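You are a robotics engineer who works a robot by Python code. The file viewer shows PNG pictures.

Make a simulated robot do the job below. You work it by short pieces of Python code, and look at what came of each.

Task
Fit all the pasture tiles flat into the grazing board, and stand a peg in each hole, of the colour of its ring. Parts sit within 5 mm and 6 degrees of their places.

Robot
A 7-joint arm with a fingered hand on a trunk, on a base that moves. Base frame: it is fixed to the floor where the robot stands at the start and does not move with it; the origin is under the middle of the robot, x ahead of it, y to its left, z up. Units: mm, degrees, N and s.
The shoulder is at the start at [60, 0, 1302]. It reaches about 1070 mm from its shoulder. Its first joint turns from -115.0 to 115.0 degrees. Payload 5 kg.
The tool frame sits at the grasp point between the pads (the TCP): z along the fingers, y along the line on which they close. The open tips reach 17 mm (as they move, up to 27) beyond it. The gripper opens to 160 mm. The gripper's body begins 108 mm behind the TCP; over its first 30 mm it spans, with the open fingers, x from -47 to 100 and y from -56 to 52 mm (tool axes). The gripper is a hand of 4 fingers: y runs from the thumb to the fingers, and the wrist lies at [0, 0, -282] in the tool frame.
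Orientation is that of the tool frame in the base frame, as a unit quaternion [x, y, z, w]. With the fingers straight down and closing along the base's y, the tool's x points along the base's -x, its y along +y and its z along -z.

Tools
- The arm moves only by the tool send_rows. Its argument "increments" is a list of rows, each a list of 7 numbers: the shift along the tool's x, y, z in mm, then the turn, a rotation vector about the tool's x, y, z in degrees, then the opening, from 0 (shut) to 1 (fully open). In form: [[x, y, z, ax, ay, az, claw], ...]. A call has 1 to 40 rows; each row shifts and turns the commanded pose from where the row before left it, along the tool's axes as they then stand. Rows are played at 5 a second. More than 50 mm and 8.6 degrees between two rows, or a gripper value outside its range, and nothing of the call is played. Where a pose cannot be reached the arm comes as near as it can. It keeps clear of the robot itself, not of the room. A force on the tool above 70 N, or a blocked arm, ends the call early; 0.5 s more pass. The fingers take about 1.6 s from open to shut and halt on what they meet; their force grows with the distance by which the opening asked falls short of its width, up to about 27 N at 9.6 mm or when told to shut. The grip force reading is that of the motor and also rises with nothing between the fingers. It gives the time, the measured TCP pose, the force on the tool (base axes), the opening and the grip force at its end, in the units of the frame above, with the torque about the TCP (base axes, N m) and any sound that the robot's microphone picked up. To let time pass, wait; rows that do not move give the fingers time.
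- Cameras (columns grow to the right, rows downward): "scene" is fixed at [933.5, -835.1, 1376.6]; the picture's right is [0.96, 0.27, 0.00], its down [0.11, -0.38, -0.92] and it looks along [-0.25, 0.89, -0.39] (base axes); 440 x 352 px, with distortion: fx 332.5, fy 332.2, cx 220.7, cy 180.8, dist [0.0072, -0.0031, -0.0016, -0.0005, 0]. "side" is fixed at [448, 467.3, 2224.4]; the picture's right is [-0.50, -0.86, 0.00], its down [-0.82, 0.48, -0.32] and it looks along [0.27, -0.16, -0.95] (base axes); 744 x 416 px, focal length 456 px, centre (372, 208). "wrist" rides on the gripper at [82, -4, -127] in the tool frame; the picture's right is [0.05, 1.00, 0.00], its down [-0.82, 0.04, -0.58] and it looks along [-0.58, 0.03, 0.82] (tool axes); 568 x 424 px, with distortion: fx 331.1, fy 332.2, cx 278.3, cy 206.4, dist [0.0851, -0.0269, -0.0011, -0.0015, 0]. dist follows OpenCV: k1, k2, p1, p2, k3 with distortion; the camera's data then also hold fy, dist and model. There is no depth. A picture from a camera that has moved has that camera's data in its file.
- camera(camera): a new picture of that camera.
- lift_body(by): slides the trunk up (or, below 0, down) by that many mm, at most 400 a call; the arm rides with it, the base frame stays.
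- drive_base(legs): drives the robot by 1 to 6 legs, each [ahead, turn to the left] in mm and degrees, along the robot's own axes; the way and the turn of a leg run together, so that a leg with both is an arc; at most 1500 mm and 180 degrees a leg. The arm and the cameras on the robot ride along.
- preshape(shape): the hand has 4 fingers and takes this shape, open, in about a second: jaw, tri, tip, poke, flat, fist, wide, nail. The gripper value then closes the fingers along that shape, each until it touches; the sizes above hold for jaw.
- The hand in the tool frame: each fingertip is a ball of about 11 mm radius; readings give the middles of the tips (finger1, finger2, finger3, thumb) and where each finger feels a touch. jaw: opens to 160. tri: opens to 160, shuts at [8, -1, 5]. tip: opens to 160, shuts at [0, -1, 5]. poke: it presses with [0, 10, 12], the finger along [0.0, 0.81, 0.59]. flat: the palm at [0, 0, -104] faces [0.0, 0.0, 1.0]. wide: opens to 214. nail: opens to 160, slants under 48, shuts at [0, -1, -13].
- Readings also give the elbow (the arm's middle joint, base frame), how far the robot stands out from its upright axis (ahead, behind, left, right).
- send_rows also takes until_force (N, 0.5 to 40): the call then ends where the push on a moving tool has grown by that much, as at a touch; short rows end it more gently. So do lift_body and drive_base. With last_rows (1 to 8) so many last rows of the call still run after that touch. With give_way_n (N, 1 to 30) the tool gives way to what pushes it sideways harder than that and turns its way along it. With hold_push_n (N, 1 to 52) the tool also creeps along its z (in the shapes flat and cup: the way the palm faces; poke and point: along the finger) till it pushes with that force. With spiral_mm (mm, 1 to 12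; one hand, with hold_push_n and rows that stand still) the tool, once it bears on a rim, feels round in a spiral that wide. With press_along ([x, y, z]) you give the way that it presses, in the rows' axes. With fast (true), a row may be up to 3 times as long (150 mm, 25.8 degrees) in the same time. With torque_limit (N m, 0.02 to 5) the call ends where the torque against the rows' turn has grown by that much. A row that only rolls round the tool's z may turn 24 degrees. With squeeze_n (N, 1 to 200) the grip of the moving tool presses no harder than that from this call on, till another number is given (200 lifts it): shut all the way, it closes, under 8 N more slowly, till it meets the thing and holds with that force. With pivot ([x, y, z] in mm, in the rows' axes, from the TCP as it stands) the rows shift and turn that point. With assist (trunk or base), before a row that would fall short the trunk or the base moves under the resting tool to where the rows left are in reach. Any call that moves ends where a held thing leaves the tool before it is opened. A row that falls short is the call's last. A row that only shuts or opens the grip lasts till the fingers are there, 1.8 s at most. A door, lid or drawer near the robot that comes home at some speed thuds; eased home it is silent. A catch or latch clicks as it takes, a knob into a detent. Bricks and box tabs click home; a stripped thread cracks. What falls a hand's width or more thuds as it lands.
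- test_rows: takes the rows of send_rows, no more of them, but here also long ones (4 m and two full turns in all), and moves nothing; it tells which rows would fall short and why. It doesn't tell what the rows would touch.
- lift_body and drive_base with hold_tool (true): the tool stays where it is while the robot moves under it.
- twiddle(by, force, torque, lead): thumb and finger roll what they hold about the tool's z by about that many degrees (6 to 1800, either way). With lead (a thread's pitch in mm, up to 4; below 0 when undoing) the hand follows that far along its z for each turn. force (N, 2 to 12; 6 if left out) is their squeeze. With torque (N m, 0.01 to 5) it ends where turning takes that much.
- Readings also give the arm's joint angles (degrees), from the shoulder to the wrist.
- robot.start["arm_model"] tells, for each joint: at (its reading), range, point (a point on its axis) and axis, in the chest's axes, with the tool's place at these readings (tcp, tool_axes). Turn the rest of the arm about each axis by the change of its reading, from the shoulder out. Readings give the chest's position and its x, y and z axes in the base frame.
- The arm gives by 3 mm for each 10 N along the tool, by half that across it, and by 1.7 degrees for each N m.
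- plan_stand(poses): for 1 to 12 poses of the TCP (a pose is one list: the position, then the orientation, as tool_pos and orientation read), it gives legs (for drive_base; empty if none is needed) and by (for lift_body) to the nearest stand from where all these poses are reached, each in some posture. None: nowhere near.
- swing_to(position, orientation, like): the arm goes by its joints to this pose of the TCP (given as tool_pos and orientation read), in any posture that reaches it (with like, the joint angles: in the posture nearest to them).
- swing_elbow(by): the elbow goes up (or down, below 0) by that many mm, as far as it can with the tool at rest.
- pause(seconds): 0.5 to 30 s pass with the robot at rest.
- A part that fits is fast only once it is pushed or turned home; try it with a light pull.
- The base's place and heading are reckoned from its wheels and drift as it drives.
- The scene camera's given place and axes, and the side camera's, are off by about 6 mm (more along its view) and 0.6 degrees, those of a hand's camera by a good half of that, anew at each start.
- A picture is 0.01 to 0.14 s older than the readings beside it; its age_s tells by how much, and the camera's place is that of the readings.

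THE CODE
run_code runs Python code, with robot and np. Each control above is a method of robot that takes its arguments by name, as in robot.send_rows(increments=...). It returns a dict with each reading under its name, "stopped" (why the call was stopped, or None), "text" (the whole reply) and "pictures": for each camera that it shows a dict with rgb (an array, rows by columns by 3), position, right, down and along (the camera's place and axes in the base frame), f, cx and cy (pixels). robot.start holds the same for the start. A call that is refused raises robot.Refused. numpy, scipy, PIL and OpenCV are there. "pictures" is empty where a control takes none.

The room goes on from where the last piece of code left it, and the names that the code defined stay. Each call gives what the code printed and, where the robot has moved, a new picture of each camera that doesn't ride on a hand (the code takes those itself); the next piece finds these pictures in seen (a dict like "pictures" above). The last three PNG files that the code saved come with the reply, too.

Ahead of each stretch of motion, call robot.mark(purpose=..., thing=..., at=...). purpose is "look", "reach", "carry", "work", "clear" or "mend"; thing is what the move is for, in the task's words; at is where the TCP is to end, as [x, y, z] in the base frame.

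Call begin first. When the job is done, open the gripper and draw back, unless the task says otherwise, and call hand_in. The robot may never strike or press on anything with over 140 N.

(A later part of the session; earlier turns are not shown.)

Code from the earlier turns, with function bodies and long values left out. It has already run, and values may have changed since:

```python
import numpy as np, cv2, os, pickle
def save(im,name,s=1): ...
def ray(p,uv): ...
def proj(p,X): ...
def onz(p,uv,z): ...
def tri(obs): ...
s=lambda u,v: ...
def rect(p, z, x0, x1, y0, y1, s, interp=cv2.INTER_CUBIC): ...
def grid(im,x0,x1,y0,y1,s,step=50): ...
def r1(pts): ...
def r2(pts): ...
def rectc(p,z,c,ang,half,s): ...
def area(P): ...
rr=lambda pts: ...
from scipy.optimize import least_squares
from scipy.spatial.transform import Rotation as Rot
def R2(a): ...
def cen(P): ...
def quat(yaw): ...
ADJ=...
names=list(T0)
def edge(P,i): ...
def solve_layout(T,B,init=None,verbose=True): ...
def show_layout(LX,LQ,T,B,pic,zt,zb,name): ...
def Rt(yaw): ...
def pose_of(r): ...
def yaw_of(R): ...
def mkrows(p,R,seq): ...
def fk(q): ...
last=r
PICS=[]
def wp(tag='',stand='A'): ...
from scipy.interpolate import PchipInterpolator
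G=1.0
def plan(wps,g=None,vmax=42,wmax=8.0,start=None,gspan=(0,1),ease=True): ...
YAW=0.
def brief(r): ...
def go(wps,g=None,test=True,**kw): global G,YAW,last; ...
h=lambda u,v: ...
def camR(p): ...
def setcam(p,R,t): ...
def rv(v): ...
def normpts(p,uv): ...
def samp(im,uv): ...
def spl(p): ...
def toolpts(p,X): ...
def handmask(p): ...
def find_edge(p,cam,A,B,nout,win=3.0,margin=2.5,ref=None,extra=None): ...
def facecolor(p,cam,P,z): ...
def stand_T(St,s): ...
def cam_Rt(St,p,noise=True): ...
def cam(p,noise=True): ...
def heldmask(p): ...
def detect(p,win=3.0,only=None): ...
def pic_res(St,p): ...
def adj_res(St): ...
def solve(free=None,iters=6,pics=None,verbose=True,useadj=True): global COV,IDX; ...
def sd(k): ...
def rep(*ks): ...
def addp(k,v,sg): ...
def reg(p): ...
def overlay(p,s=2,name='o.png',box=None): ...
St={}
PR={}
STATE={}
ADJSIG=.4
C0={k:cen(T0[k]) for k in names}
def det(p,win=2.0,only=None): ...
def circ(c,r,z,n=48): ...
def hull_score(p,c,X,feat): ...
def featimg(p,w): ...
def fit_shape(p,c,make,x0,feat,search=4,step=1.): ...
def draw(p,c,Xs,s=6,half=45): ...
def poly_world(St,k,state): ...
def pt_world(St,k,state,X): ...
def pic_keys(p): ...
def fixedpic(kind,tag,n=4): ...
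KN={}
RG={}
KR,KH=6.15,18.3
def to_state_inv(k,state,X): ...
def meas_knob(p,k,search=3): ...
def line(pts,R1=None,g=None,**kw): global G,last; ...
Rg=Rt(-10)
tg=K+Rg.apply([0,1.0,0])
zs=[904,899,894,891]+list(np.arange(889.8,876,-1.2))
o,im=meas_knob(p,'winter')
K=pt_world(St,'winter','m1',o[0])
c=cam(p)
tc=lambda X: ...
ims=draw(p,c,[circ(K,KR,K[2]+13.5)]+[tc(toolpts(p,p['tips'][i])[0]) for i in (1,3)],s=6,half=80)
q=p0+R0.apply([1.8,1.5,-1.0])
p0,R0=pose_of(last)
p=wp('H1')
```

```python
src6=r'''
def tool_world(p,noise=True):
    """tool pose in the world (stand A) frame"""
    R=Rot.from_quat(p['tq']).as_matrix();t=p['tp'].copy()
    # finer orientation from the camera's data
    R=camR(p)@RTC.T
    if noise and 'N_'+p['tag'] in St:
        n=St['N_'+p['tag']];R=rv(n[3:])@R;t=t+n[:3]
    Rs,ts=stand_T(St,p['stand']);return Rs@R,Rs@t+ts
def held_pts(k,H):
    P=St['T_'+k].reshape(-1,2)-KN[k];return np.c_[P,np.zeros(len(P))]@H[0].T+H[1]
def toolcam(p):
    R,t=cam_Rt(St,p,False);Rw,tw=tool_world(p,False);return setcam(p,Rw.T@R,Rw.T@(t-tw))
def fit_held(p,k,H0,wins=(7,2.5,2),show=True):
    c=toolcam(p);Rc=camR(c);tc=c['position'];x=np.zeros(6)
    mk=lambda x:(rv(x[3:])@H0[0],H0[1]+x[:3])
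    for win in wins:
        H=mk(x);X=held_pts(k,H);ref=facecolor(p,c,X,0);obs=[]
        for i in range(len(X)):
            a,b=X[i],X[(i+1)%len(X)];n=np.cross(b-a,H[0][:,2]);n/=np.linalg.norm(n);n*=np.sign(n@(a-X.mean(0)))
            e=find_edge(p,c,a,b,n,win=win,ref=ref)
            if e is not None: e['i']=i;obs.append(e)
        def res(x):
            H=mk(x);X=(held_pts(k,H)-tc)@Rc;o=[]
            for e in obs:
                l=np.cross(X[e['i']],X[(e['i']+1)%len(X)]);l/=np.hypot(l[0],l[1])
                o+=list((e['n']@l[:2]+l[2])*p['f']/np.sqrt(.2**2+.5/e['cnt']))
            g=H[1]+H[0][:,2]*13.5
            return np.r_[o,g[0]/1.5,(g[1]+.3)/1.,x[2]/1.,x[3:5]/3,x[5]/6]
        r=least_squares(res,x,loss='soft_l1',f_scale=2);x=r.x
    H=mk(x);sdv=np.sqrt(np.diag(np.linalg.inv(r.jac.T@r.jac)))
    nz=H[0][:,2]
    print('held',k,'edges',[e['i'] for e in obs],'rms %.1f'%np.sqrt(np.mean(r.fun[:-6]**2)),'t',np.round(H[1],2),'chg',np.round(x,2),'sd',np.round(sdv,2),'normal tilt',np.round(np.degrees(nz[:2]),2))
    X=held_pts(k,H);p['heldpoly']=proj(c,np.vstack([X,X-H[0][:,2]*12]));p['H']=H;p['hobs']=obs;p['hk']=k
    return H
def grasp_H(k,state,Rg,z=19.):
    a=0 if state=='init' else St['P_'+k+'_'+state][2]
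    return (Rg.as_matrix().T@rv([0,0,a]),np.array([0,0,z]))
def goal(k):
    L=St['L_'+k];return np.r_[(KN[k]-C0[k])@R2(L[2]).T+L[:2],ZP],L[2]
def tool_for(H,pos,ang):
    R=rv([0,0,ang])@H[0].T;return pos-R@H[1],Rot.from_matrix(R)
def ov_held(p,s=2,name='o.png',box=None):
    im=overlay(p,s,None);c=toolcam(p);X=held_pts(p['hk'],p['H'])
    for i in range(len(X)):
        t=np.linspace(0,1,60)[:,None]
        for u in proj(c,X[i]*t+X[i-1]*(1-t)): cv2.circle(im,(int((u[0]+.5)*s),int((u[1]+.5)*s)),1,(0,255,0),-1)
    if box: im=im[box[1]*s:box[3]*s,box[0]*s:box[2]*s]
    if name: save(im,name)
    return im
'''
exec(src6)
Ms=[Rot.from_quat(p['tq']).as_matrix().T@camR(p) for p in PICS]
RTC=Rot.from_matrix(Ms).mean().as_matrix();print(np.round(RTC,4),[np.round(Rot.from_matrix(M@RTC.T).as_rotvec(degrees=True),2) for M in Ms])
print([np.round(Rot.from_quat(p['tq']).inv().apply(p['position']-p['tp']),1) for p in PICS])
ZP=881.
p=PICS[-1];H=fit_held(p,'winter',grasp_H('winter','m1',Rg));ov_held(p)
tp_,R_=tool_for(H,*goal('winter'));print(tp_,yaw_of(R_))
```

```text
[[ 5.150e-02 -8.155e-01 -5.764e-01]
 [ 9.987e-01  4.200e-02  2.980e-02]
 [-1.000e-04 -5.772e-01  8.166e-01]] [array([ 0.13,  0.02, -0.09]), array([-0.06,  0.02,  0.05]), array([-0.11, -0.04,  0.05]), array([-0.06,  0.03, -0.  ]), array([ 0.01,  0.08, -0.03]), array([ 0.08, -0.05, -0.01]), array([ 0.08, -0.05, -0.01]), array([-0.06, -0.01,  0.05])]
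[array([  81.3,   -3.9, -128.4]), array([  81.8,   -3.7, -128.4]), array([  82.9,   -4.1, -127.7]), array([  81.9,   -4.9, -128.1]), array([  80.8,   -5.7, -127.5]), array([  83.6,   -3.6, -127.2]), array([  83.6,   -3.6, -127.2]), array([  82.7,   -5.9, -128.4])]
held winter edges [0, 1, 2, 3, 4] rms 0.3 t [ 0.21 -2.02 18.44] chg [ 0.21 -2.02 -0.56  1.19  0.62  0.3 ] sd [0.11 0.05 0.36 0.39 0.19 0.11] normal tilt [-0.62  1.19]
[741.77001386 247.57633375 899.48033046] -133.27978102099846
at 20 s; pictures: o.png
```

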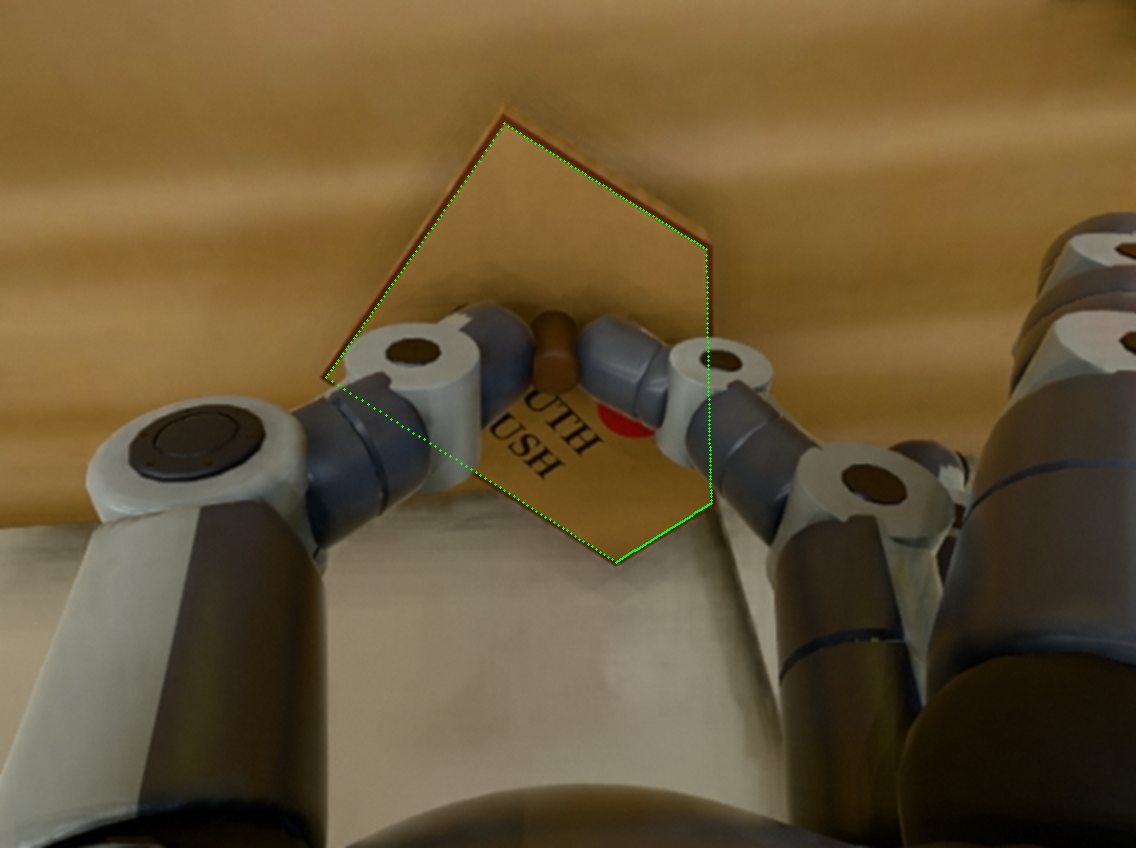

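```python
rr=robot.camera(camera='wrist');print({k:v for k,v in rr.items() if k!='pictures'});print(rr['pictures']['wrist']['position'],PICS[-1]['position'],rr['pictures']['wrist']['age_s'])
print(robot.test_rows(increments=[[0,0,0,0,0,0,0]])['text'], last['tool_pos'])
import copy
St_bak=copy.deepcopy(St)
for p in PICS: p['pos_rep']=p['position'].copy();p['R_rep']=camR(p)
PICS[6]['skip']=True;PICS[5]['skip']=False
for p in PICS: PR['N_'+p['tag']]=(np.zeros(6),np.array([.6,.6,.6,.1,.1,.1]))
for mode in ('rep','tool'):
    for p in PICS:
        Rq=Rot.from_quat(p['tq']).as_matrix()
        p['R0']=p['R_rep'] if mode=='rep' else Rq@RTC
        p['position']=p['pos_rep'] if mode=='rep' else p['tp']+Rq@np.array([82.2,-4.4,-127.9])
    solve();print(mode);rep('C_wrist','gap')
    for p in PICS[:6]: print(p['tag'],np.round(St['N_'+p['tag']],2))
```

```text
{'stopped': None, 'text': 'taken', 'taken': ''}
[1033.4  -26.6 1054.7] [1033.4  -26.6 1054.7] 0.118
every row is in reach
fingertips at the last pose, as now bent (base frame): [[1104.0, 76.0, 927.0], [1117.0, -22.0, 921.0], [1161.0, 54.0, 922.0], [1112.0, -52.0, 923.0]] [1116.1, -35.1, 926.5]
cost 17 step 0.17 side0:69/0.2 A0:22/0.3 A1:15/0.2 A2:5/0.2 A3:5/0.4 side1:5/0.4 A4:5/0.5 A5:4/0.2
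rep
C_wrist [ 0.55  2.76 -0.3  -0.01 -0.05 -0.14] +- [0.7  0.69 0.72 0.11 0.11 0.12]
gap [4.13 1.49] +- [1.1  1.32]
A0 [-0.51 -0.1   0.4   0.05 -0.01 -0.05]
A1 [-0.25 -0.21 -0.76 -0.03  0.05 -0.  ]
A2 [ 0.57  0.14 -0.18  0.01  0.01  0.01]
A3 [-0.12 -0.    0.11 -0.02  0.05  0.16]
A4 [-0.6   0.7   0.    0.    0.02 -0.14]
A5 [ 0.94 -0.45  0.53  0.   -0.04  0.04]
cost 16 step 0.14 side0:69/0.2 A0:22/0.3 A1:15/0.2 A2:5/0.2 A3:5/0.4 side1:5/0.4 A4:5/0.5 A5:4/0.2
tool
C_wrist [ 0.96  2.66 -0.15 -0.11 -0.07 -0.23] +- [0.7  0.69 0.72 0.11 0.11 0.12]
gap [4.18 1.33] +- [1.1  1.32]
A0 [-0.39 -0.27  0.4  -0.03 -0.04  0.02]
A1 [ 0.    0.27 -0.4   0.05  0.03 -0.06]
A2 [ 0.2   0.39 -0.01  0.02  0.   -0.  ]
A3 [-0.05  0.03  0.26 -0.01  0.04  0.14]
A4 [ 0.36 -0.65 -0.29 -0.02  0.03 -0.13]
A5 [-0.07  0.33  0.13  0.01 -0.01  0.04]
at 20 s; pictures: scene, side
```

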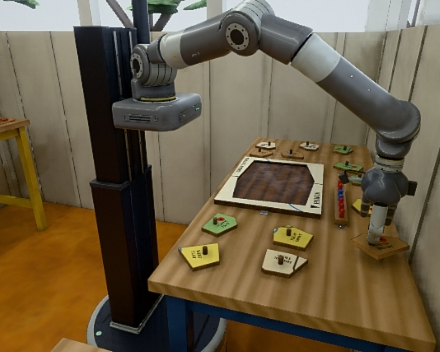

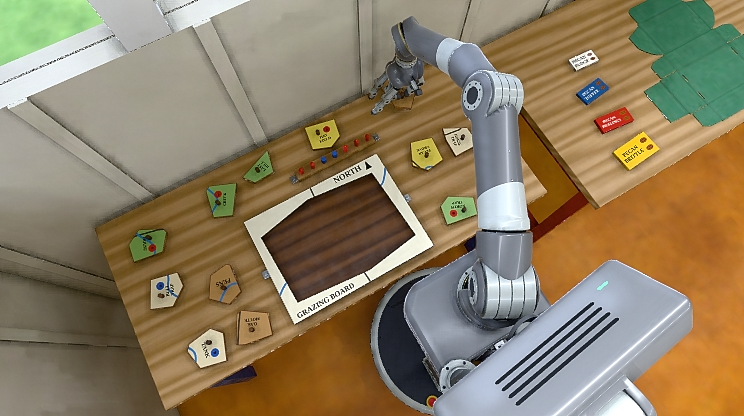

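```python
src7=r'''
OFF=np.array([82.2,-4.3,-127.8]);NSIG=[.45,.45,.45,.12,.12,.12];STAND='A'
def fuse(p):
    if 'pos_rep' not in p: p['pos_rep']=p['position'].copy();p['R_rep']=camR(p)
    if 'tp_rep' not in p: p['tp_rep']=p['tp'].copy();p['tq_rep']=p['tq'].copy()
    R=Rot.from_matrix([Rot.from_quat(p['tq_rep']).as_matrix(),p['R_rep']@RTC.T]).mean();M=R.as_matrix()
    p['tp']=(p['tp_rep']+p['pos_rep']-M@OFF)/2;p['tq']=R.as_quat();p['R0']=M@RTC;p['position']=p['tp']+M@OFF
    p['right'],p['down'],p['along']=p['R0'].T
def cur_from_reading():
    global CUR
    Rs,ts=stand_T(St,STAND);p,R=pose_of(last);CUR=(Rs@p+ts,Rot.from_matrix(Rs)*R)
def cur_from_pic(p):
    global CUR
    R,t=tool_world(p);CUR=(t,Rot.from_matrix(R))
def snap(tag=None):
    p=wp(tag or '%s%d'%(STAND,len(PICS)),STAND);fuse(p);reg(p);return p
def split(R):
    y=yaw_of(R);return y,(Rt(y).inv()*R).as_rotvec()
def plan(wps,g=None,Rend=None,vmax=44,wmax=8.0,gspan=(0,1),ease=True):
    p0,R0=CUR;y0,t0=split(R0);y0+=360*np.round((YAW-y0)/360)
    W=np.array([[*p0,y0]]+[list(w) for w in wps],float);t1=np.zeros(3)
    if Rend is not None:
        y1,t1=split(Rend);W[-1,3]=y1+360*np.round((W[-1,3]-y1)/360)
    tl=np.degrees(np.linalg.norm(t1-t0))
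    d=np.maximum(np.linalg.norm(np.diff(W[:,:3],axis=0),axis=1)/vmax,np.abs(np.diff(W[:,3]))/wmax)+1e-3
    t=np.r_[0,np.cumsum(d)]
    f=PchipInterpolator(t,W) if len(W)>2 else (lambda x:W[0]+np.outer(x/t[-1],W[1]-W[0]))
    D=f(np.linspace(0,t[-1],600))
    dd=np.maximum(np.linalg.norm(np.diff(D[:,:3],axis=0),axis=1)/vmax,np.hypot(np.diff(D[:,3]),tl/600)/wmax)+1e-7
    cs=np.r_[0,np.cumsum(dd)];tot=cs[-1]
    n=max(1,int(np.ceil(tot+(1.05 if ease and tot>.3 else 0))))
    w=np.ones(n)
    if ease and n>=3: w[0]=.55;w[-1]=.4
    while tot*w.max()/w.sum()>1.0: w=np.insert(w,len(w)//2,1.)
    u=np.cumsum(w)/w.sum();g0=G;g1=G if g is None else g;seq=[]
    for x in u:
        v=[np.interp(x*tot,cs,D[:,j]) for j in range(4)];s_=np.interp(x*tot,cs,np.linspace(0,1,600))
        a=np.clip((x-gspan[0])/(gspan[1]-gspan[0]),0,1)
        seq.append((v[:3],Rt(v[3])*Rot.from_rotvec(t0*(1-s_)+t1*s_),g0+(g1-g0)*a))
    return mkrows(p0,R0,seq),W[-1,3]
def brief(r):
    p,R=CUR;y=yaw_of(R);y+=360*np.round((YAW-y)/360)
    tilt=(R*Rt(y).inv()).as_rotvec(degrees=True);ft=r['fingertips']
    ex=[l for l in r['text'].split('\n') if not l.startswith(('time','tool_pos','orientation','ft_force','ft_torque','gripper_width','grip_force','shape','fingertips','joint angles','elbow','trunk travel','robot x','stands out','chest','joints allow'))]
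    print('t',r['time'],np.round(p,1),'yaw %.1f'%y,np.round(tilt[:2],1),'F',r['ft_force'],'w',r['gripper_width'],'gf',r['grip_force'],'q',[round(x) for x in r['joint angles']],'spare',ft[0][1:],ft[2][1:],*ex)
def go(wps,g=None,Rend=None,**kw):
    global last,G,YAW
    pk={k:kw.pop(k) for k in ('vmax','wmax','gspan','ease') if k in kw}
    rows,y=plan(wps,g,Rend,**pk)
    t=robot.test_rows(increments=rows)['text']
    if not t.startswith('every row is in reach'): raise RuntimeError(t)
    last=robot.send_rows(increments=rows,**kw)
    if g is not None:G=g
    YAW=y;cur_from_reading();brief(last)
    if last['stopped'] and 'until_force' not in kw: raise RuntimeError(last['stopped'])
    return last
def line(pts,R1=None,g=None,**kw):
    global last,G,CUR
    p0,R0=CUR;R1=R0 if R1 is None else R1
    gs=[G if g is None else g]*len(pts) if np.isscalar(g) or g is None else g
    rows=mkrows(p0,R0,[(q,R1,gg) for q,gg in zip(pts,gs)])
    last=robot.send_rows(increments=rows,**kw);G=gs[-1];cur_from_reading();brief(last)
    if not last['stopped'] and 'hold_push_n' not in kw: CUR=(np.array(pts[-1],float),R1)
    return last
def look(p,win=5,full=True):
    det(p,win);solve(free=['N_'+p['tag']],pics=[p],verbose=False,useadj=False,iters=3);det(p,2)
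    if full: solve(iters=3)
    else: solve(free=['N_'+p['tag']],pics=[p],verbose=False,useadj=False,iters=3)
    print(p['tag'],'N',np.round(St['N_'+p['tag']],2),[(e['k'],e['i']) for e in p['obs']])
    cur_from_pic(p)
'''
exec(src7)
for p in PICS: fuse(p);PR['N_'+p['tag']]=(np.zeros(6),np.array(NSIG))
solve();rep('C_wrist','gap','zt','zb')
o,_=meas_knob(PICS[2],'winter');o2,_=meas_knob(PICS[4],'winter');KN['winter']=(o[0]+o2[0])/2;RG['winter']=o[1]
p=PICS[-1];H=fit_held(p,'winter',grasp_H('winter','m1',Rg));cur_from_pic(p)
tp_,R_=tool_for(H,*goal('winter'));print(tp_,yaw_of(R_))
go([(1060,10,975,-25),(860,190,1000,-80)])
p=snap();H=fit_held(p,'winter',H,wins=(4,2));look(p);rep('gap','zb','C_wrist');ov_held(p,2,'o.png')
```

```text
cost 15 step 0.10 side0:69/0.2 A0:22/0.3 A1:15/0.3 A2:5/0.2 A3:5/0.3 side1:5/0.4 A4:5/0.4 A5:4/0.2
C_wrist [ 0.72  2.85 -0.23 -0.03 -0.08 -0.17] +- [0.62 0.63 0.67 0.11 0.11 0.12]
gap [4.15 1.42] +- [1.1  1.32]
zt [871.9] +- [0.59]
zb [880.37] +- [0.94]
winter knob [1052.85 -106.21] moved [ 0.15 -0.16] score 3.5
   ring [1078.8   -87.26] moved [ 0.14 -0.17] score 5.7
winter knob [1115.62  -37.06] moved [ 0.24 -0.02] score 2.6
   ring [1140.16  -16.67] moved [ 0.13 -0.28] score 2.7
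held winter edges [0, 1, 2, 3, 4] rms 0.3 t [-0.33 -0.52 18.93] chg [-0.33 -0.52 -0.07  1.14  0.6   0.2 ] sd [0.11 0.05 0.35 0.39 0.19 0.11] normal tilt [-0.6   1.14]
[740.52520812 247.96978591 899.93506131] -133.3593418635703
t 23.1 [860.6 191.6 997.5] yaw -80.3 [-0.   0.2] F [0.0, 0.9, -0.5] w 8.6 gf 12.0 q [12, 30, 17, 126, -28, 30, 4] spare [107.5, -1.2] [95.0, 4.0] touch: [-, [0.1, 5.7, 6.1], -, [0.0, -6.9, 5.0]]
held winter edges [0, 1, 2, 3, 4] rms 0.1 t [-0.33 -0.41 18.81] chg [ 0.01  0.11 -0.12 -0.04  0.3   0.15] sd [0.11 0.05 0.34 0.39 0.19 0.11] normal tilt [-0.9   1.11]
cost 19 step 0.31 side0:69/0.2 A0:22/0.3 A1:15/0.3 A2:5/0.2 A3:5/0.4 side1:5/0.3 A4:5/0.4 A5:4/0.1 A8:14/0.2
A8 N [ 0.24 -0.28  0.45 -0.05 -0.02  0.08] [('B', 1), ('B', 2), ('B', 3), ('O', 0), ('O', 1), ('pecan', 0), ('pecan', 1), ('pecan', 2), ('horse', 0), ('horse', 1), ('horse', 2), ('horse', 3), ('horse', 4), ('horse', 5)]
gap [4.13 1.63] +- [1.07 1.23]
zb [879.86] +- [0.71]
C_wrist [ 1.12  3.01 -0.55 -0.04 -0.08 -0.24] +- [0.53 0.56 0.63 0.09 0.09 0.09]
at 23 s; pictures: scene, side, o.png
```

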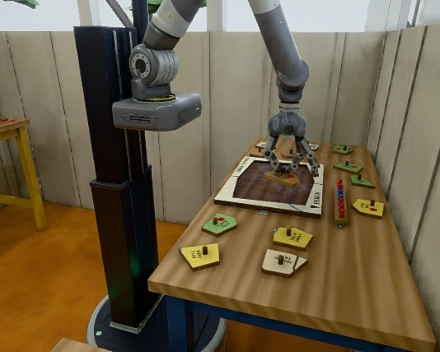

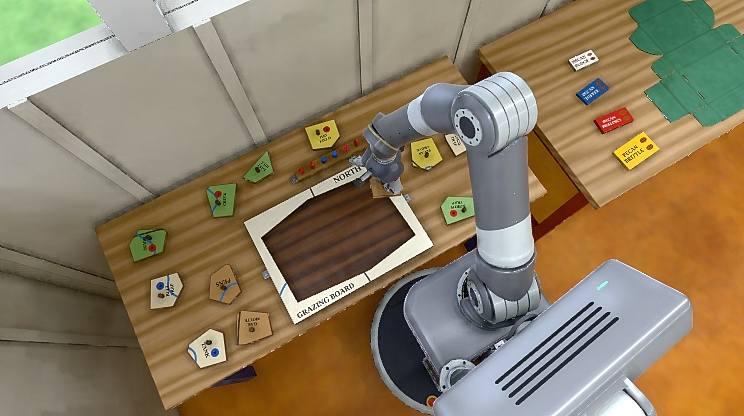

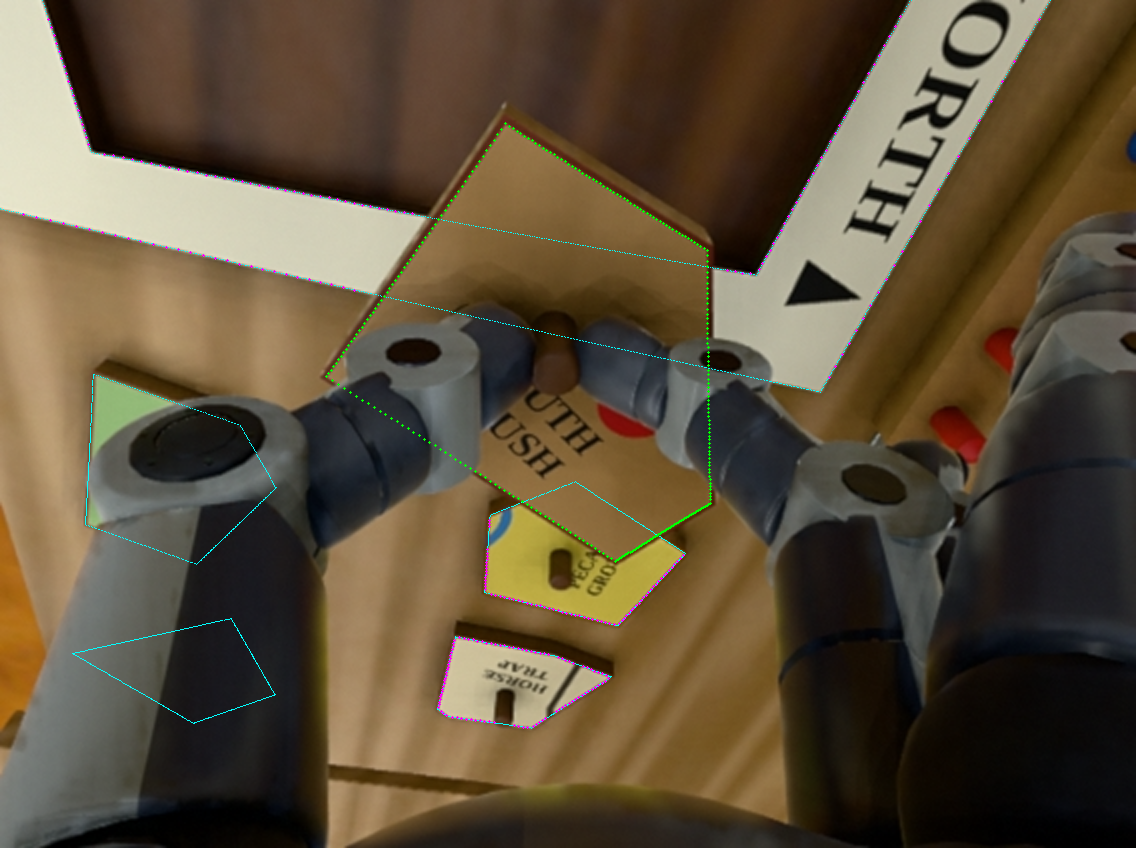

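```python
src8=r'''
def offs(P,d):
    E=np.roll(P,-1,0)-P;E=E/np.linalg.norm(E,axis=1,keepdims=True);N=np.c_[E[:,1],-E[:,0]]
    if N[0]@(P[0]-P.mean(0))<0:N=-N
    M=np.roll(N,1,0);return P+d*(N+M)/(1+np.sum(N*M,1))[:,None],E,N
def laypoly(St,k): return (St['T_'+k].reshape(-1,2)-C0[k])@R2(St['L_'+k][2]).T+St['L_'+k][:2]
def adj_res(St):
    g,gB=St['gap'];Q={k:offs(laypoly(St,k),g/2) for k in names};Q['B']=offs(St['B'].reshape(-1,2),g/2-gB)
    o=[]
    for a,i,b,j in ADJ:
        P,E,N=Q[a];p0=P[i];p1=P[(i+1)%len(P)];U,F,M=Q[b];q0=U[j];q1=U[(j+1)%len(U)]
        if b=='B': o+=[(q0-p0)@M[j],(q0-p1)@M[j]]
        else: o+=[(q1-p0)@N[i],(q0-p1)@N[i],.5*(q1-p0)@E[i],.5*(q0-p1)@E[i]]
    return np.array(o)/ADJSIG
'''
exec(src8);ADJSIG=.12
solve(iters=8);rep('gap','zb','zt','b_wrist','b_side','L_winter');print(np.round(np.abs(adj_res(St)).max()*ADJSIG,2))
for k in names: print(k,np.round(St['L_'+k],1),np.round(sd('L_'+k),2))
# rim width from the held picture
p=PICS[-1];c=toolcam(p);X=held_pts('winter',H)
for i in range(5):
    a,b=X[i],X[(i+1)%5];n=np.cross(b-a,H[0][:,2]);n/=np.linalg.norm(n);n*=np.sign(n@(a-X.mean(0)))
    e=[e for e in p['hobs'] if e['i']==i][0];ts=np.linspace(.08,.92,80);pts=a+np.outer(ts,b-a);uv=proj(c,pts).astype(int);pts=pts[handmask(p)[uv[:,1],uv[:,0]]==0]
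    print(i,[int(samp(spl(p),proj(c,pts+n*d))[:,1].mean()) for d in np.arange(-1,3.1,.25)])
```

```text
cost 20 step 0.00 side0:69/0.2 A0:22/0.3 A1:15/0.3 A2:5/0.2 A3:5/0.4 side1:5/0.3 A4:5/0.4 A5:4/0.1 A8:14/0.3
gap [3.82 1.98] +- [0.83 0.95]
zb [879.88] +- [0.7]
zt [871.89] +- [0.59]
b_wrist [-0.14  0.04] +- [0.13 0.07]
b_side [-0.11  0.04] +- [0.07 0.05]
L_winter [ 727.98  233.09 -119.68] +- [1.05 1.2  0.22]
0.02
hay [917.4 326.3   6. ] [0.96 0.85 0.64]
winter [ 728.   233.1 -119.7] [1.05 1.2  0.22]
pecan [ 734.6  422.  -170.1] [1.27 1.23 0.27]
horse [721.9 334.2 101.7] [1.28 1.06 0.21]
north [ 901.6  525.8 -157.6] [1.47 1.64 0.78]
west [815.6 534.  -28. ] [1.12 1.61 0.77]
spring [811.9 355.1 106.9] [1.73 1.47 0.94]
creek [736.3 515.5 -64.4] [1.67 1.99 0.67]
east [ 805.3  198.5 -109.8] [1.21 1.66 0.67]
plum [907.5 225.3 -73.7] [1.7  1.73 0.68]
pens [ 826.1  271.6 -169.2] [1.64 1.79 0.79]
tank [829.6 444.2  93.8] [1.82 1.62 0.88]
oak [ 922.   422.6 -157.7] [1.96 2.13 0.76]
0 [112, 111, 107, 99, 86, 72, 62, 58, 65, 78, 94, 108, 118, 123, 125, 126, 125]
1 [111, 111, 107, 93, 70, 51, 42, 42, 51, 71, 94, 110, 118, 124, 126, 125, 124]
2 [106, 106, 104, 93, 71, 48, 36, 34, 37, 45, 59, 69, 72, 72, 71, 70, 68]
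3 [78, 78, 78, 73, 59, 38, 26, 29, 52, 90, 132, 166, 178, 177, 174, 174, 173]
4 [100, 100, 98, 92, 84, 73, 63, 57, 58, 67, 81, 97, 111, 122, 128, 131, 132]
at 23 s; pictures: none, as the robot has not moved
```

```python
PR['gap']=(np.array([3.9,1.95]),np.array([.5,.5]));solve(verbose=False)
ZP=880.
def hover(k,H,off,dz=18,via=(),yawref=None):
    pos,ang=goal(k);tp_,R_=tool_for(H,pos+[off[0],off[1],dz],ang)
    return go(list(via)+[(*tp_,YAW if yawref is None else yawref)],Rend=R_)
def tile_now(k,H):
    t,R=CUR;M=R.as_matrix()@H[0];pos=R.apply(H[1])+t;gp,ga=goal(k)
    a=np.degrees(np.arctan2(M[1,0]-M[0,1],M[0,0]+M[1,1]))
    print('tile err',np.round(pos-gp,2),'ang %.2f'%((a-ga+180)%360-180),'tilt',np.round(np.degrees(M[:2,2]),2));return pos,a
hover('winter',H,(2.5,2.5),via=[(770,238,945,-122)],yawref=-133)
p=snap();H=fit_held(p,'winter',H,wins=(4,2));look(p);rep('gap','zb','C_wrist');tile_now('winter',H);ov_held(p,2,'o.png')
```

```text
t 25.0 [740.1 251.9 919.6] yaw -133.0 [-1.4 -0.2] F [0.0, 0.2, -0.2] w 8.6 gf 11.9 q [-20, 36, -2, 142, -4, 3, 63] spare [107.5, -1.2] [95.0, 4.0] touch: [-, [0.4, 6.0, 6.4], -, [0.8, -7.3, 5.0]]
held winter edges [0, 1, 2, 3, 4] rms 0.3 t [-0.21 -0.44 18.83] chg [ 0.12 -0.02  0.02  0.19  0.13 -0.14] sd [0.11 0.05 0.35 0.38 0.19 0.11] normal tilt [-1.03  1.3 ]
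cost 21 step 0.00 side0:69/0.2 A0:22/0.3 A1:15/0.3 A2:5/0.2 A3:5/0.4 side1:5/0.3 A4:5/0.4 A5:4/0.1 A8:14/0.2 A9:7/0.3
A9 N [ 0.1   0.07  0.13 -0.05  0.01 -0.01] [('B', 2), ('B', 3), ('B', 4), ('O', 1), ('O', 2), ('north', 2), ('north', 3)]
gap [3.87 1.95] +- [0.36 0.39]
zb [879.88] +- [0.67]
C_wrist [ 1.05  2.97 -0.69 -0.05 -0.07 -0.24] +- [0.48 0.52 0.6  0.08 0.09 0.08]
tile err [ 0.82  2.67 20.85] ang 0.25 tilt [ 0.03 -0.17]
at 25 s; pictures: scene, side, o.png
```

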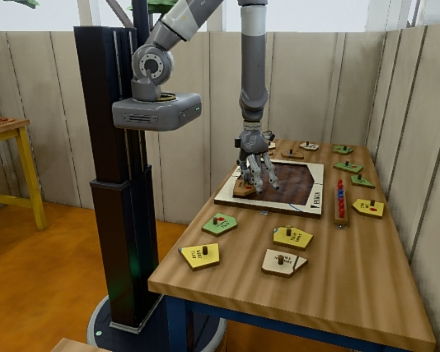

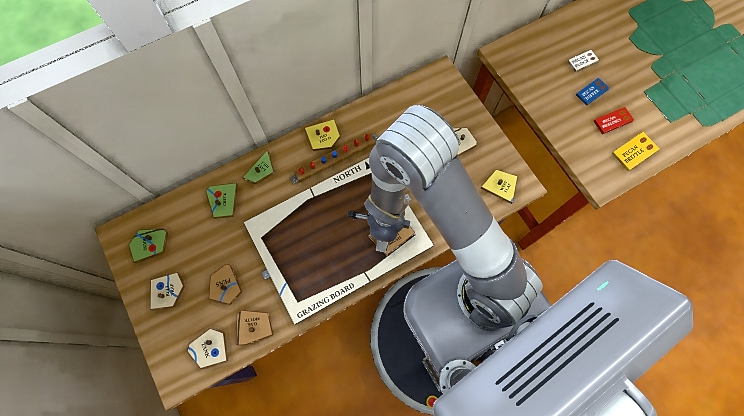

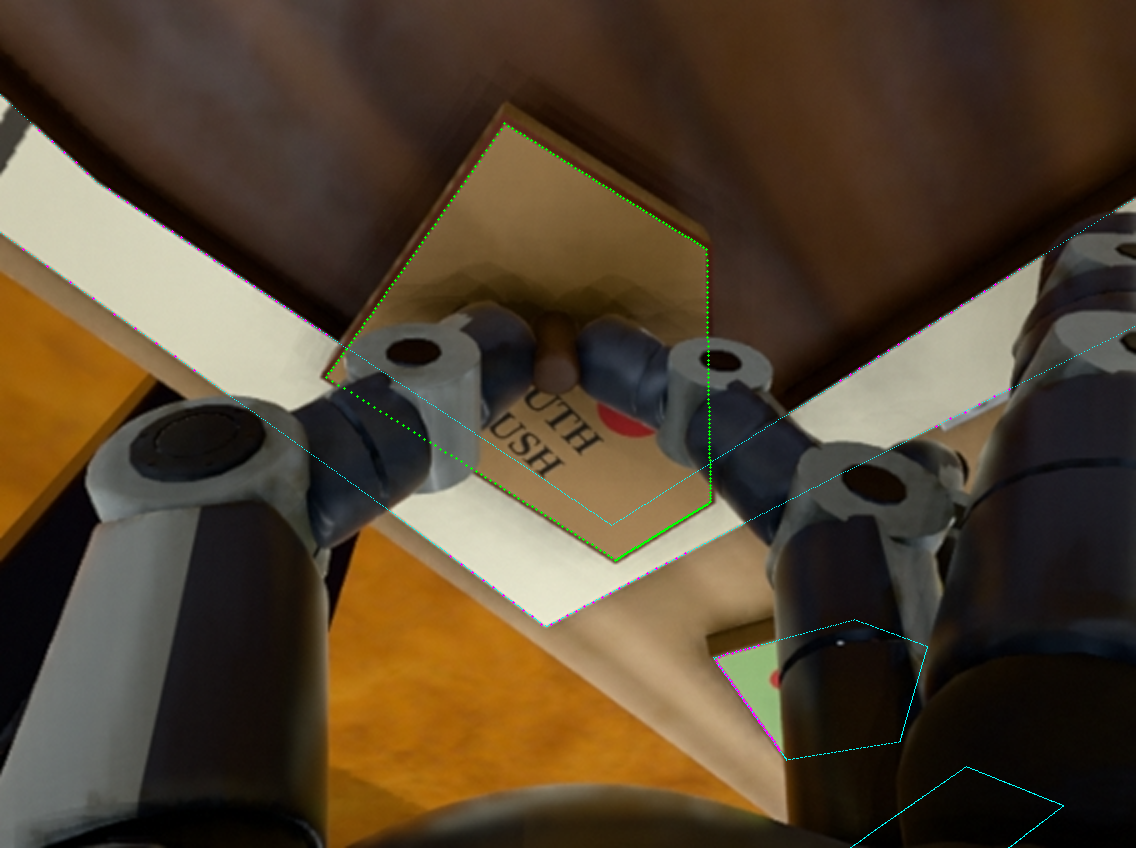

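```python
def lower(k,H,off,bias=(0,0),force=3.,zmin=-4.5):
    pos,ang=goal(k);pos=pos+[bias[0],bias[1],0];tp_,R_=tool_for(H,pos,ang)
    prof=[(15,1),(11,1),(7.5,.9),(5,.5),(3,.1)]+[(z,0) for z in np.arange(1.6,zmin,-1.2)]
    dz0=CUR[0][2]-tp_[2];prof=[q for q in prof if q[0]<dz0-1]
    return line([tp_+[off[0]*f,off[1]*f,z] for z,f in prof],R_,until_force=force)
lower('winter',H,(2,2))
p=snap();H=fit_held(p,'winter',H,wins=(4,2));look(p);tile_now('winter',H);ov_held(p,2,'o.png');print(last['ft_torque'])
```

```text
t 27.4 [741.4 249.9 898.2] yaw -133.4 [-1.4 -0.3] F [0.1, -0.4, 1.3] w 8.4 gf 11.9 q [-19, 40, -2, 141, -3, 0, 63] spare [107.5, -1.2] [95.0, 4.0] touch: [-, [-0.2, 6.0, 6.4], -, [1.0, -8.1, 6.1]] stopped in row 9: the force on the tool changed by as much as was asked; the commanded pose now lies on the row's line, as far along as the tool got
held winter edges [0, 1, 2, 3, 4] rms 0.4 t [-0.25 -0.32 18.91] chg [-0.04  0.11  0.09 -0.97 -0.51 -0.2 ] sd [0.11 0.05 0.35 0.41 0.19 0.12] normal tilt [-0.52  0.33]
cost 23 step 0.01 side0:69/0.2 A0:22/0.4 A1:15/0.3 A2:5/0.2 A3:5/0.4 side1:5/0.3 A4:5/0.4 A5:4/0.1 A8:14/0.2 A9:7/0.2 A10:4/0.3
A10 N [ 0.35 -0.18  0.27 -0.06  0.05  0.02] [('B', 2), ('B', 3), ('O', 1), ('O', 2)]
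tile err [ 1.19  0.51 -0.91] ang 0.03 tilt [-0.36  0.82]
[0.01, 0.01, 0.01]
at 27 s; pictures: scene, side, o.png
```

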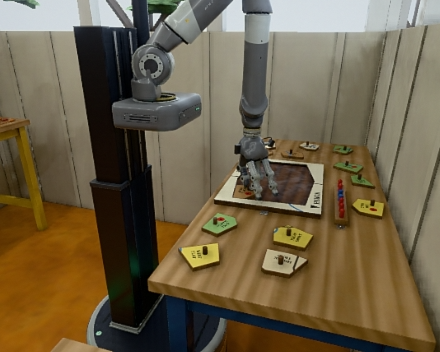

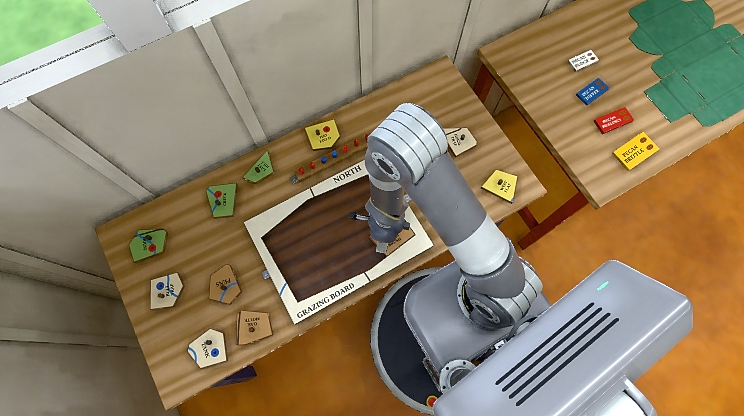

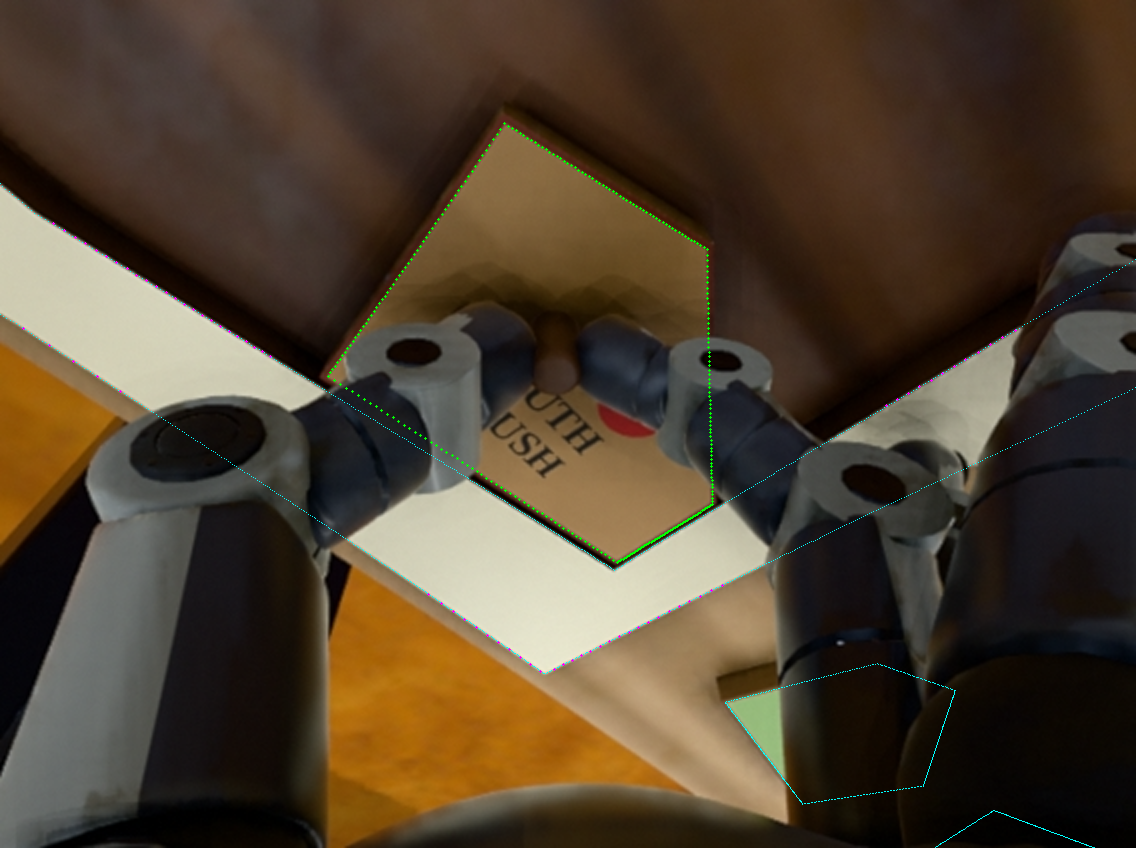

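```python
ZP=879.3
def nudge(k,H,bias=(0,0),dz=0.):
    pos,ang=goal(k);tp_,R_=tool_for(H,pos+[bias[0],bias[1],0],ang)
    # keep height and lean, only shift and turn
    t,R=CUR;M=R.as_matrix()@H[0];now=R.apply(H[1])+t;a=np.degrees(np.arctan2(M[1,0]-M[0,1],M[0,0]+M[1,1]))
    dR=Rot.from_euler('z',(ang-a+180)%360-180,degrees=True);R1=dR*R
    t1=np.r_[pos[:2]+bias,now[2]+dz]-R1.apply(H[1])
    return line([(t+t1)/2,t1],R1)
nudge('winter',H,(-.4,-.4),.1)
p=snap();H=fit_held(p,'winter',H,wins=(3,2));look(p);tile_now('winter',H);ov_held(p,4,'o.png',(130,150,430,320))
```

```text
t 28.2 [740.1 247.5 898.8] yaw -133.4 [-1.4 -0.3] F [0.4, 0.1, -1.0] w 8.4 gf 12.2 q [-19, 40, -2, 141, -3, -1, 63] spare [107.5, -1.2] [95.0, 4.0] touch: [-, [-0.8, 6.5, 6.4], -, [0.8, -7.3, 4.5]]
held winter edges [0, 1, 2, 3, 4] rms 0.4 t [-0.05 -0.42 18.48] chg [ 0.2  -0.09 -0.43  1.38  0.58  0.26] sd [0.11 0.05 0.36 0.39 0.19 0.12] normal tilt [-1.1  1.7]
cost 24 step 0.01 side0:69/0.3 A0:22/0.4 A1:15/0.3 A2:5/0.2 A3:5/0.4 side1:5/0.3 A4:5/0.4 A5:4/0.1 A8:14/0.2 A9:7/0.3 A10:4/0.3 A11:4/0.3
A11 N [-0.14  0.21  0.24 -0.03  0.06 -0.05] [('B', 2), ('B', 3), ('O', 1), ('O', 2)]
tile err [-0.01 -1.35  0.7 ] ang -0.21 tilt [ 0.29 -0.56]
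at 28 s; pictures: scene, side, o.png
```

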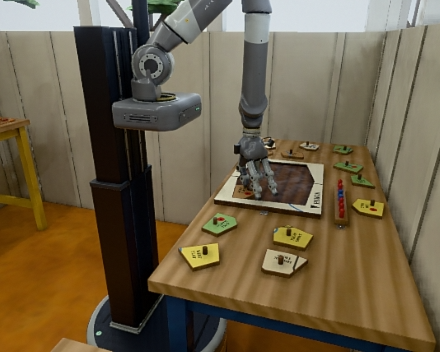

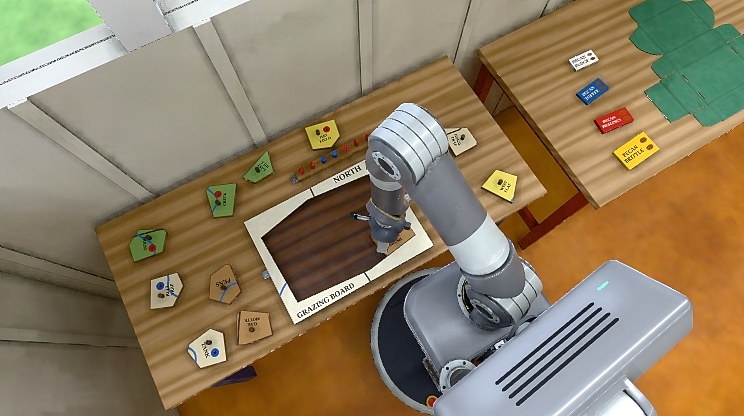

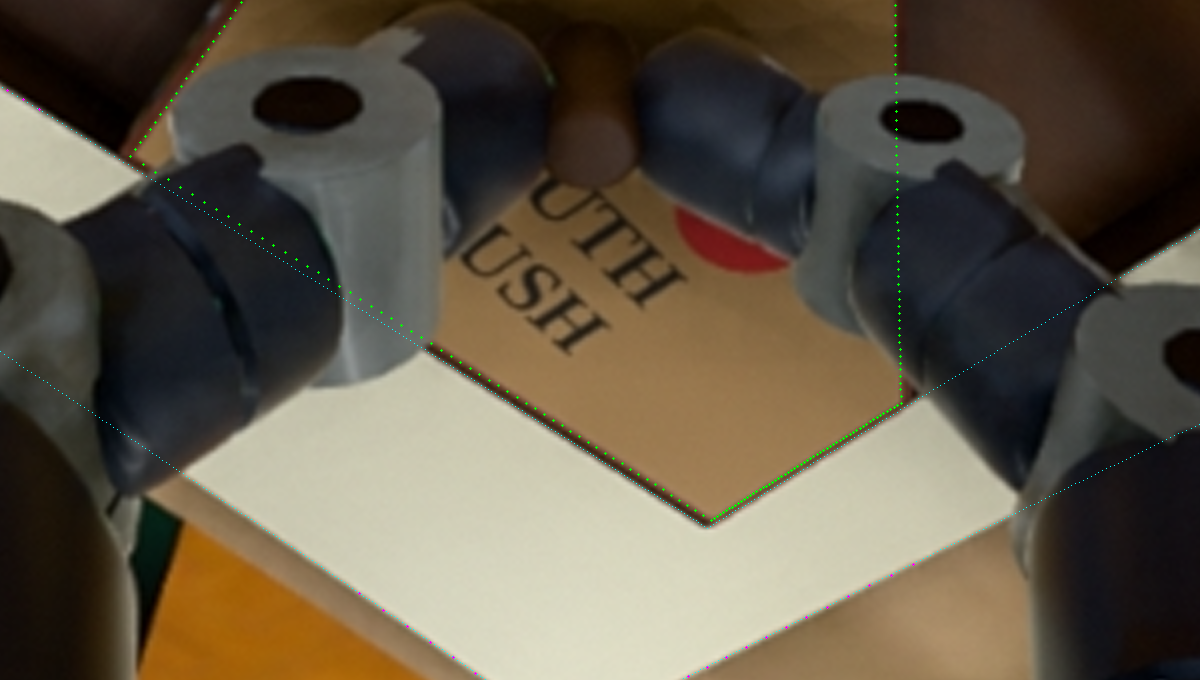

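```python
src9=r'''
LABEL={'hay':'HAY FIELD','winter':'SOUTH BRUSH','pecan':'PECAN GROVE','horse':'HORSE TRAP','north':'NORTH TRAP','west':'WEST FLAT','spring':'SPRING','creek':'CREEK','east':'EAST HILL','plum':'PLUM TRAP','pens':'PENS','tank':'TANK','oak':'OAK MOTTE'}
def mark(purpose,thing,at):
    Rs,ts=stand_T(St,STAND);robot.mark(purpose=purpose,thing=thing,at=[round(float(x),1) for x in Rs.T@(np.array(at,float)-ts)])
def knob(k): return pt_world(St,k,STATE.get(k,'init'),KN[k])
def turn_of(k):
    st=STATE.get(k,'init');return St['L_'+k][2]-(0 if st=='init' else St['P_'+k+'_'+st][2])
PEGS0=[(1050.,y) for y in (375,334,293,253,212,171,131)]
def spare_pts(pos,yaw):
    L=np.array([[x,y,0] for x in(-30,30) for y in(93,103,113,124)]);return Rt(yaw).apply(L)[:,:2]+np.array(pos)[:2]
def clearance(pos,yaw,obst):
    if not len(obst): return 99.
    return np.min(np.linalg.norm(spare_pts(pos,yaw)[:,None]-np.array(obst)[None,:,:2],axis=2))-18
def maxx(pos,yaw):
    L=np.array([[-42,135,0],[42,135,0],[100,20,0],[100,-20,0],[-50,-55,0],[50,-55,0],[-50,55,0],[20,-92,0],[-20,-92,0]]);return (Rt(yaw).apply(L)[:,0]+pos[0]).max()
def shoulder():
    x,y,hd=last['robot x, y, heading'];Rs,ts=stand_T(St,STAND);return (Rs@np.array([x+60*np.cos(np.radians(hd)),y+60*np.sin(np.radians(hd)),1300])+ts)[:2],hd
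def j7(pos,yaw,sh=None):
    sh=shoulder()[0] if sh is None else sh
    return -yaw+np.degrees(np.arctan2(pos[1]-sh[1],pos[0]-sh[0]))-90
def options(k,placed,ontable,sh=None,lim=150):
    K=knob(k);gp,_=goal(k);out=[]
    ob=[goal(j)[0][:2] for j in placed]+[knob(j)[:2] for j in ontable if j!=k]+PEGS0
    for yaw in range(-300,120,5):
        for add in(-360,0,360):
            t=turn_of(k)+add
            if abs(t)>215 or abs(j7(K,yaw,sh))>lim or abs(j7(gp,yaw+t,sh))>lim or maxx(K,yaw)>1208: continue
            c1=clearance(K,yaw,ob);c2=clearance(gp,yaw+t,ob)
            sp=spare_pts(K,yaw);fr=np.any((sp[:,0]>632)&(sp[:,0]<1012)&(sp[:,1]>122)&(sp[:,1]<618))
            out.append((yaw,round(yaw+t),round(c1),round(c2),int(fr)))
    return out
def release(k,H):
    global last
    t,R=CUR;M=R.as_matrix()@H[0];pos=R.apply(H[1])+t;a=np.degrees(np.arctan2(M[1,0]-M[0,1],M[0,0]+M[1,1]))
    mark('clear','pasture tile '+LABEL[k],t+[0,0,45])
    line([t],R,g=0.17)
    addp('P_'+k+'_p',[*(pos[:2]+(C0[k]-KN[k])@R2(a).T),a],[1.5,1.5,1.5]);STATE[k]='p'
    p=snap();look(p,3);placed_err(k);return p
def placed_err(*ks):
    for k in ks:
        d=St['P_'+k+'_'+STATE[k]]-St['L_'+k];d[2]=(d[2]+180)%360-180;print(k,'off its place',np.round(d,2),'sd',np.round(sd('P_'+k+'_'+STATE[k]),2))
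'''
exec(src9)
p=release('winter',H);rep('zp','zb','gap');overlay(p,2,'o.png')
pl=['winter'];tb=[k for k in names if k not in pl]
for k in ['horse','pecan','north','west','hay']:
    o=options(k,pl,tb);print(k,[x[:2] for x in o if min(x[2:4])>=15 and not x[4]]);pl.append(k);tb.remove(k)
```

```text
t 29.7 [740.2 247.5 899. ] yaw -133.4 [-1.4 -0.3] F [-0.5, -0.2, -0.5] w 26.7 gf 0.0 q [-19, 40, -2, 141, -3, -1, 63] spare [121.1, -10.2] [123.3, -13.8] mean force: [0.19, 0.17, 0.13]
cost 28 step 0.02 side0:69/0.3 A0:22/0.4 A1:15/0.3 A2:5/0.3 A3:5/0.4 side1:5/0.3 A4:5/0.5 A5:4/0.1 A8:14/0.3 A9:7/0.2 A10:4/0.2 A11:4/0.2 A12:11/0.3
A12 N [-0.08  0.34  0.   -0.07  0.04 -0.03] [('B', 2), ('B', 3), ('O', 1), ('O', 2), ('winter', 0), ('winter', 1), ('winter', 2), ('winter', 3), ('winter', 4), ('north', 2), ('north', 3)]
winter off its place [ 0.28 -1.1  -0.12] sd [0.38 0.41 0.16]
zp [879.18] +- [0.69]
zb [879.79] +- [0.66]
gap [3.86 1.98] +- [0.36 0.39]
horse [(-235, -133), (-230, -128), (-225, -123), (-220, -118), (-215, -113), (-210, -108), (-205, -103), (-200, -98), (-195, -93), (-190, -88), (-185, -83), (-180, -78), (-175, -73), (-170, -68), (-165, -63), (-160, -58), (-155, -53), (-150, -48), (-145, -43), (-140, -38), (-135, -33), (-130, -28), (-125, -23), (-120, -18), (-115, -13), (-110, -8), (-105, -3), (-100, 2), (-95, 7), (-90, 12), (-85, 17), (-80, 22), (-75, 27), (-70, 32), (-65, 37), (-60, 42), (-55, 47), (-50, 52), (-45, 57), (-40, 62), (-35, 67), (-30, 72)]
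pecan [(-260, -70), (-255, -65), (-250, -60), (-245, -55), (-240, -50), (-235, -45), (-230, -40), (-225, -35), (-220, -30), (-215, -25), (-210, -20), (-205, -15), (-200, -10), (-195, -5), (-190, 0), (-185, 5), (-180, 10), (-175, 15), (-170, 20), (-165, 25), (-160, 30), (-155, 35), (-150, 40), (-145, 45), (-140, 50), (-135, 55), (-130, 60), (-125, 65), (-120, 70), (-115, 75), (-110, 80), (-105, 85), (-100, 90), (-95, 95), (25, -145), (30, -140), (35, -135)]
north [(-270, -68), (-265, -63), (-260, -58), (-255, -53), (-250, -48), (-245, -43), (-240, -38), (-235, -33), (-230, -28), (-225, -23), (-220, -18), (-215, -13), (-210, -8), (-205, -3), (-200, 2), (-195, 7), (-175, 27), (-170, 32), (-150, 52), (-145, 57), (-140, 62), (-135, 67), (-130, 72), (-125, 77), (-120, 82), (-115, 87), (-110, 92), (-105, 97), (-40, -198), (-35, -193), (-30, -188)]
west [(-160, -188), (-155, -183), (-150, -178), (-145, -173), (-140, -168), (-135, -163), (-130, -158), (-125, -153), (-120, -148), (-115, -143), (-110, -138), (-105, -133), (-100, -128), (-20, -48), (-15, -43), (-10, -38), (-5, -33), (0, -28), (5, -23), (10, -18)]
hay [(0, 6)]
at 30 s; pictures: scene, side, o.png
```

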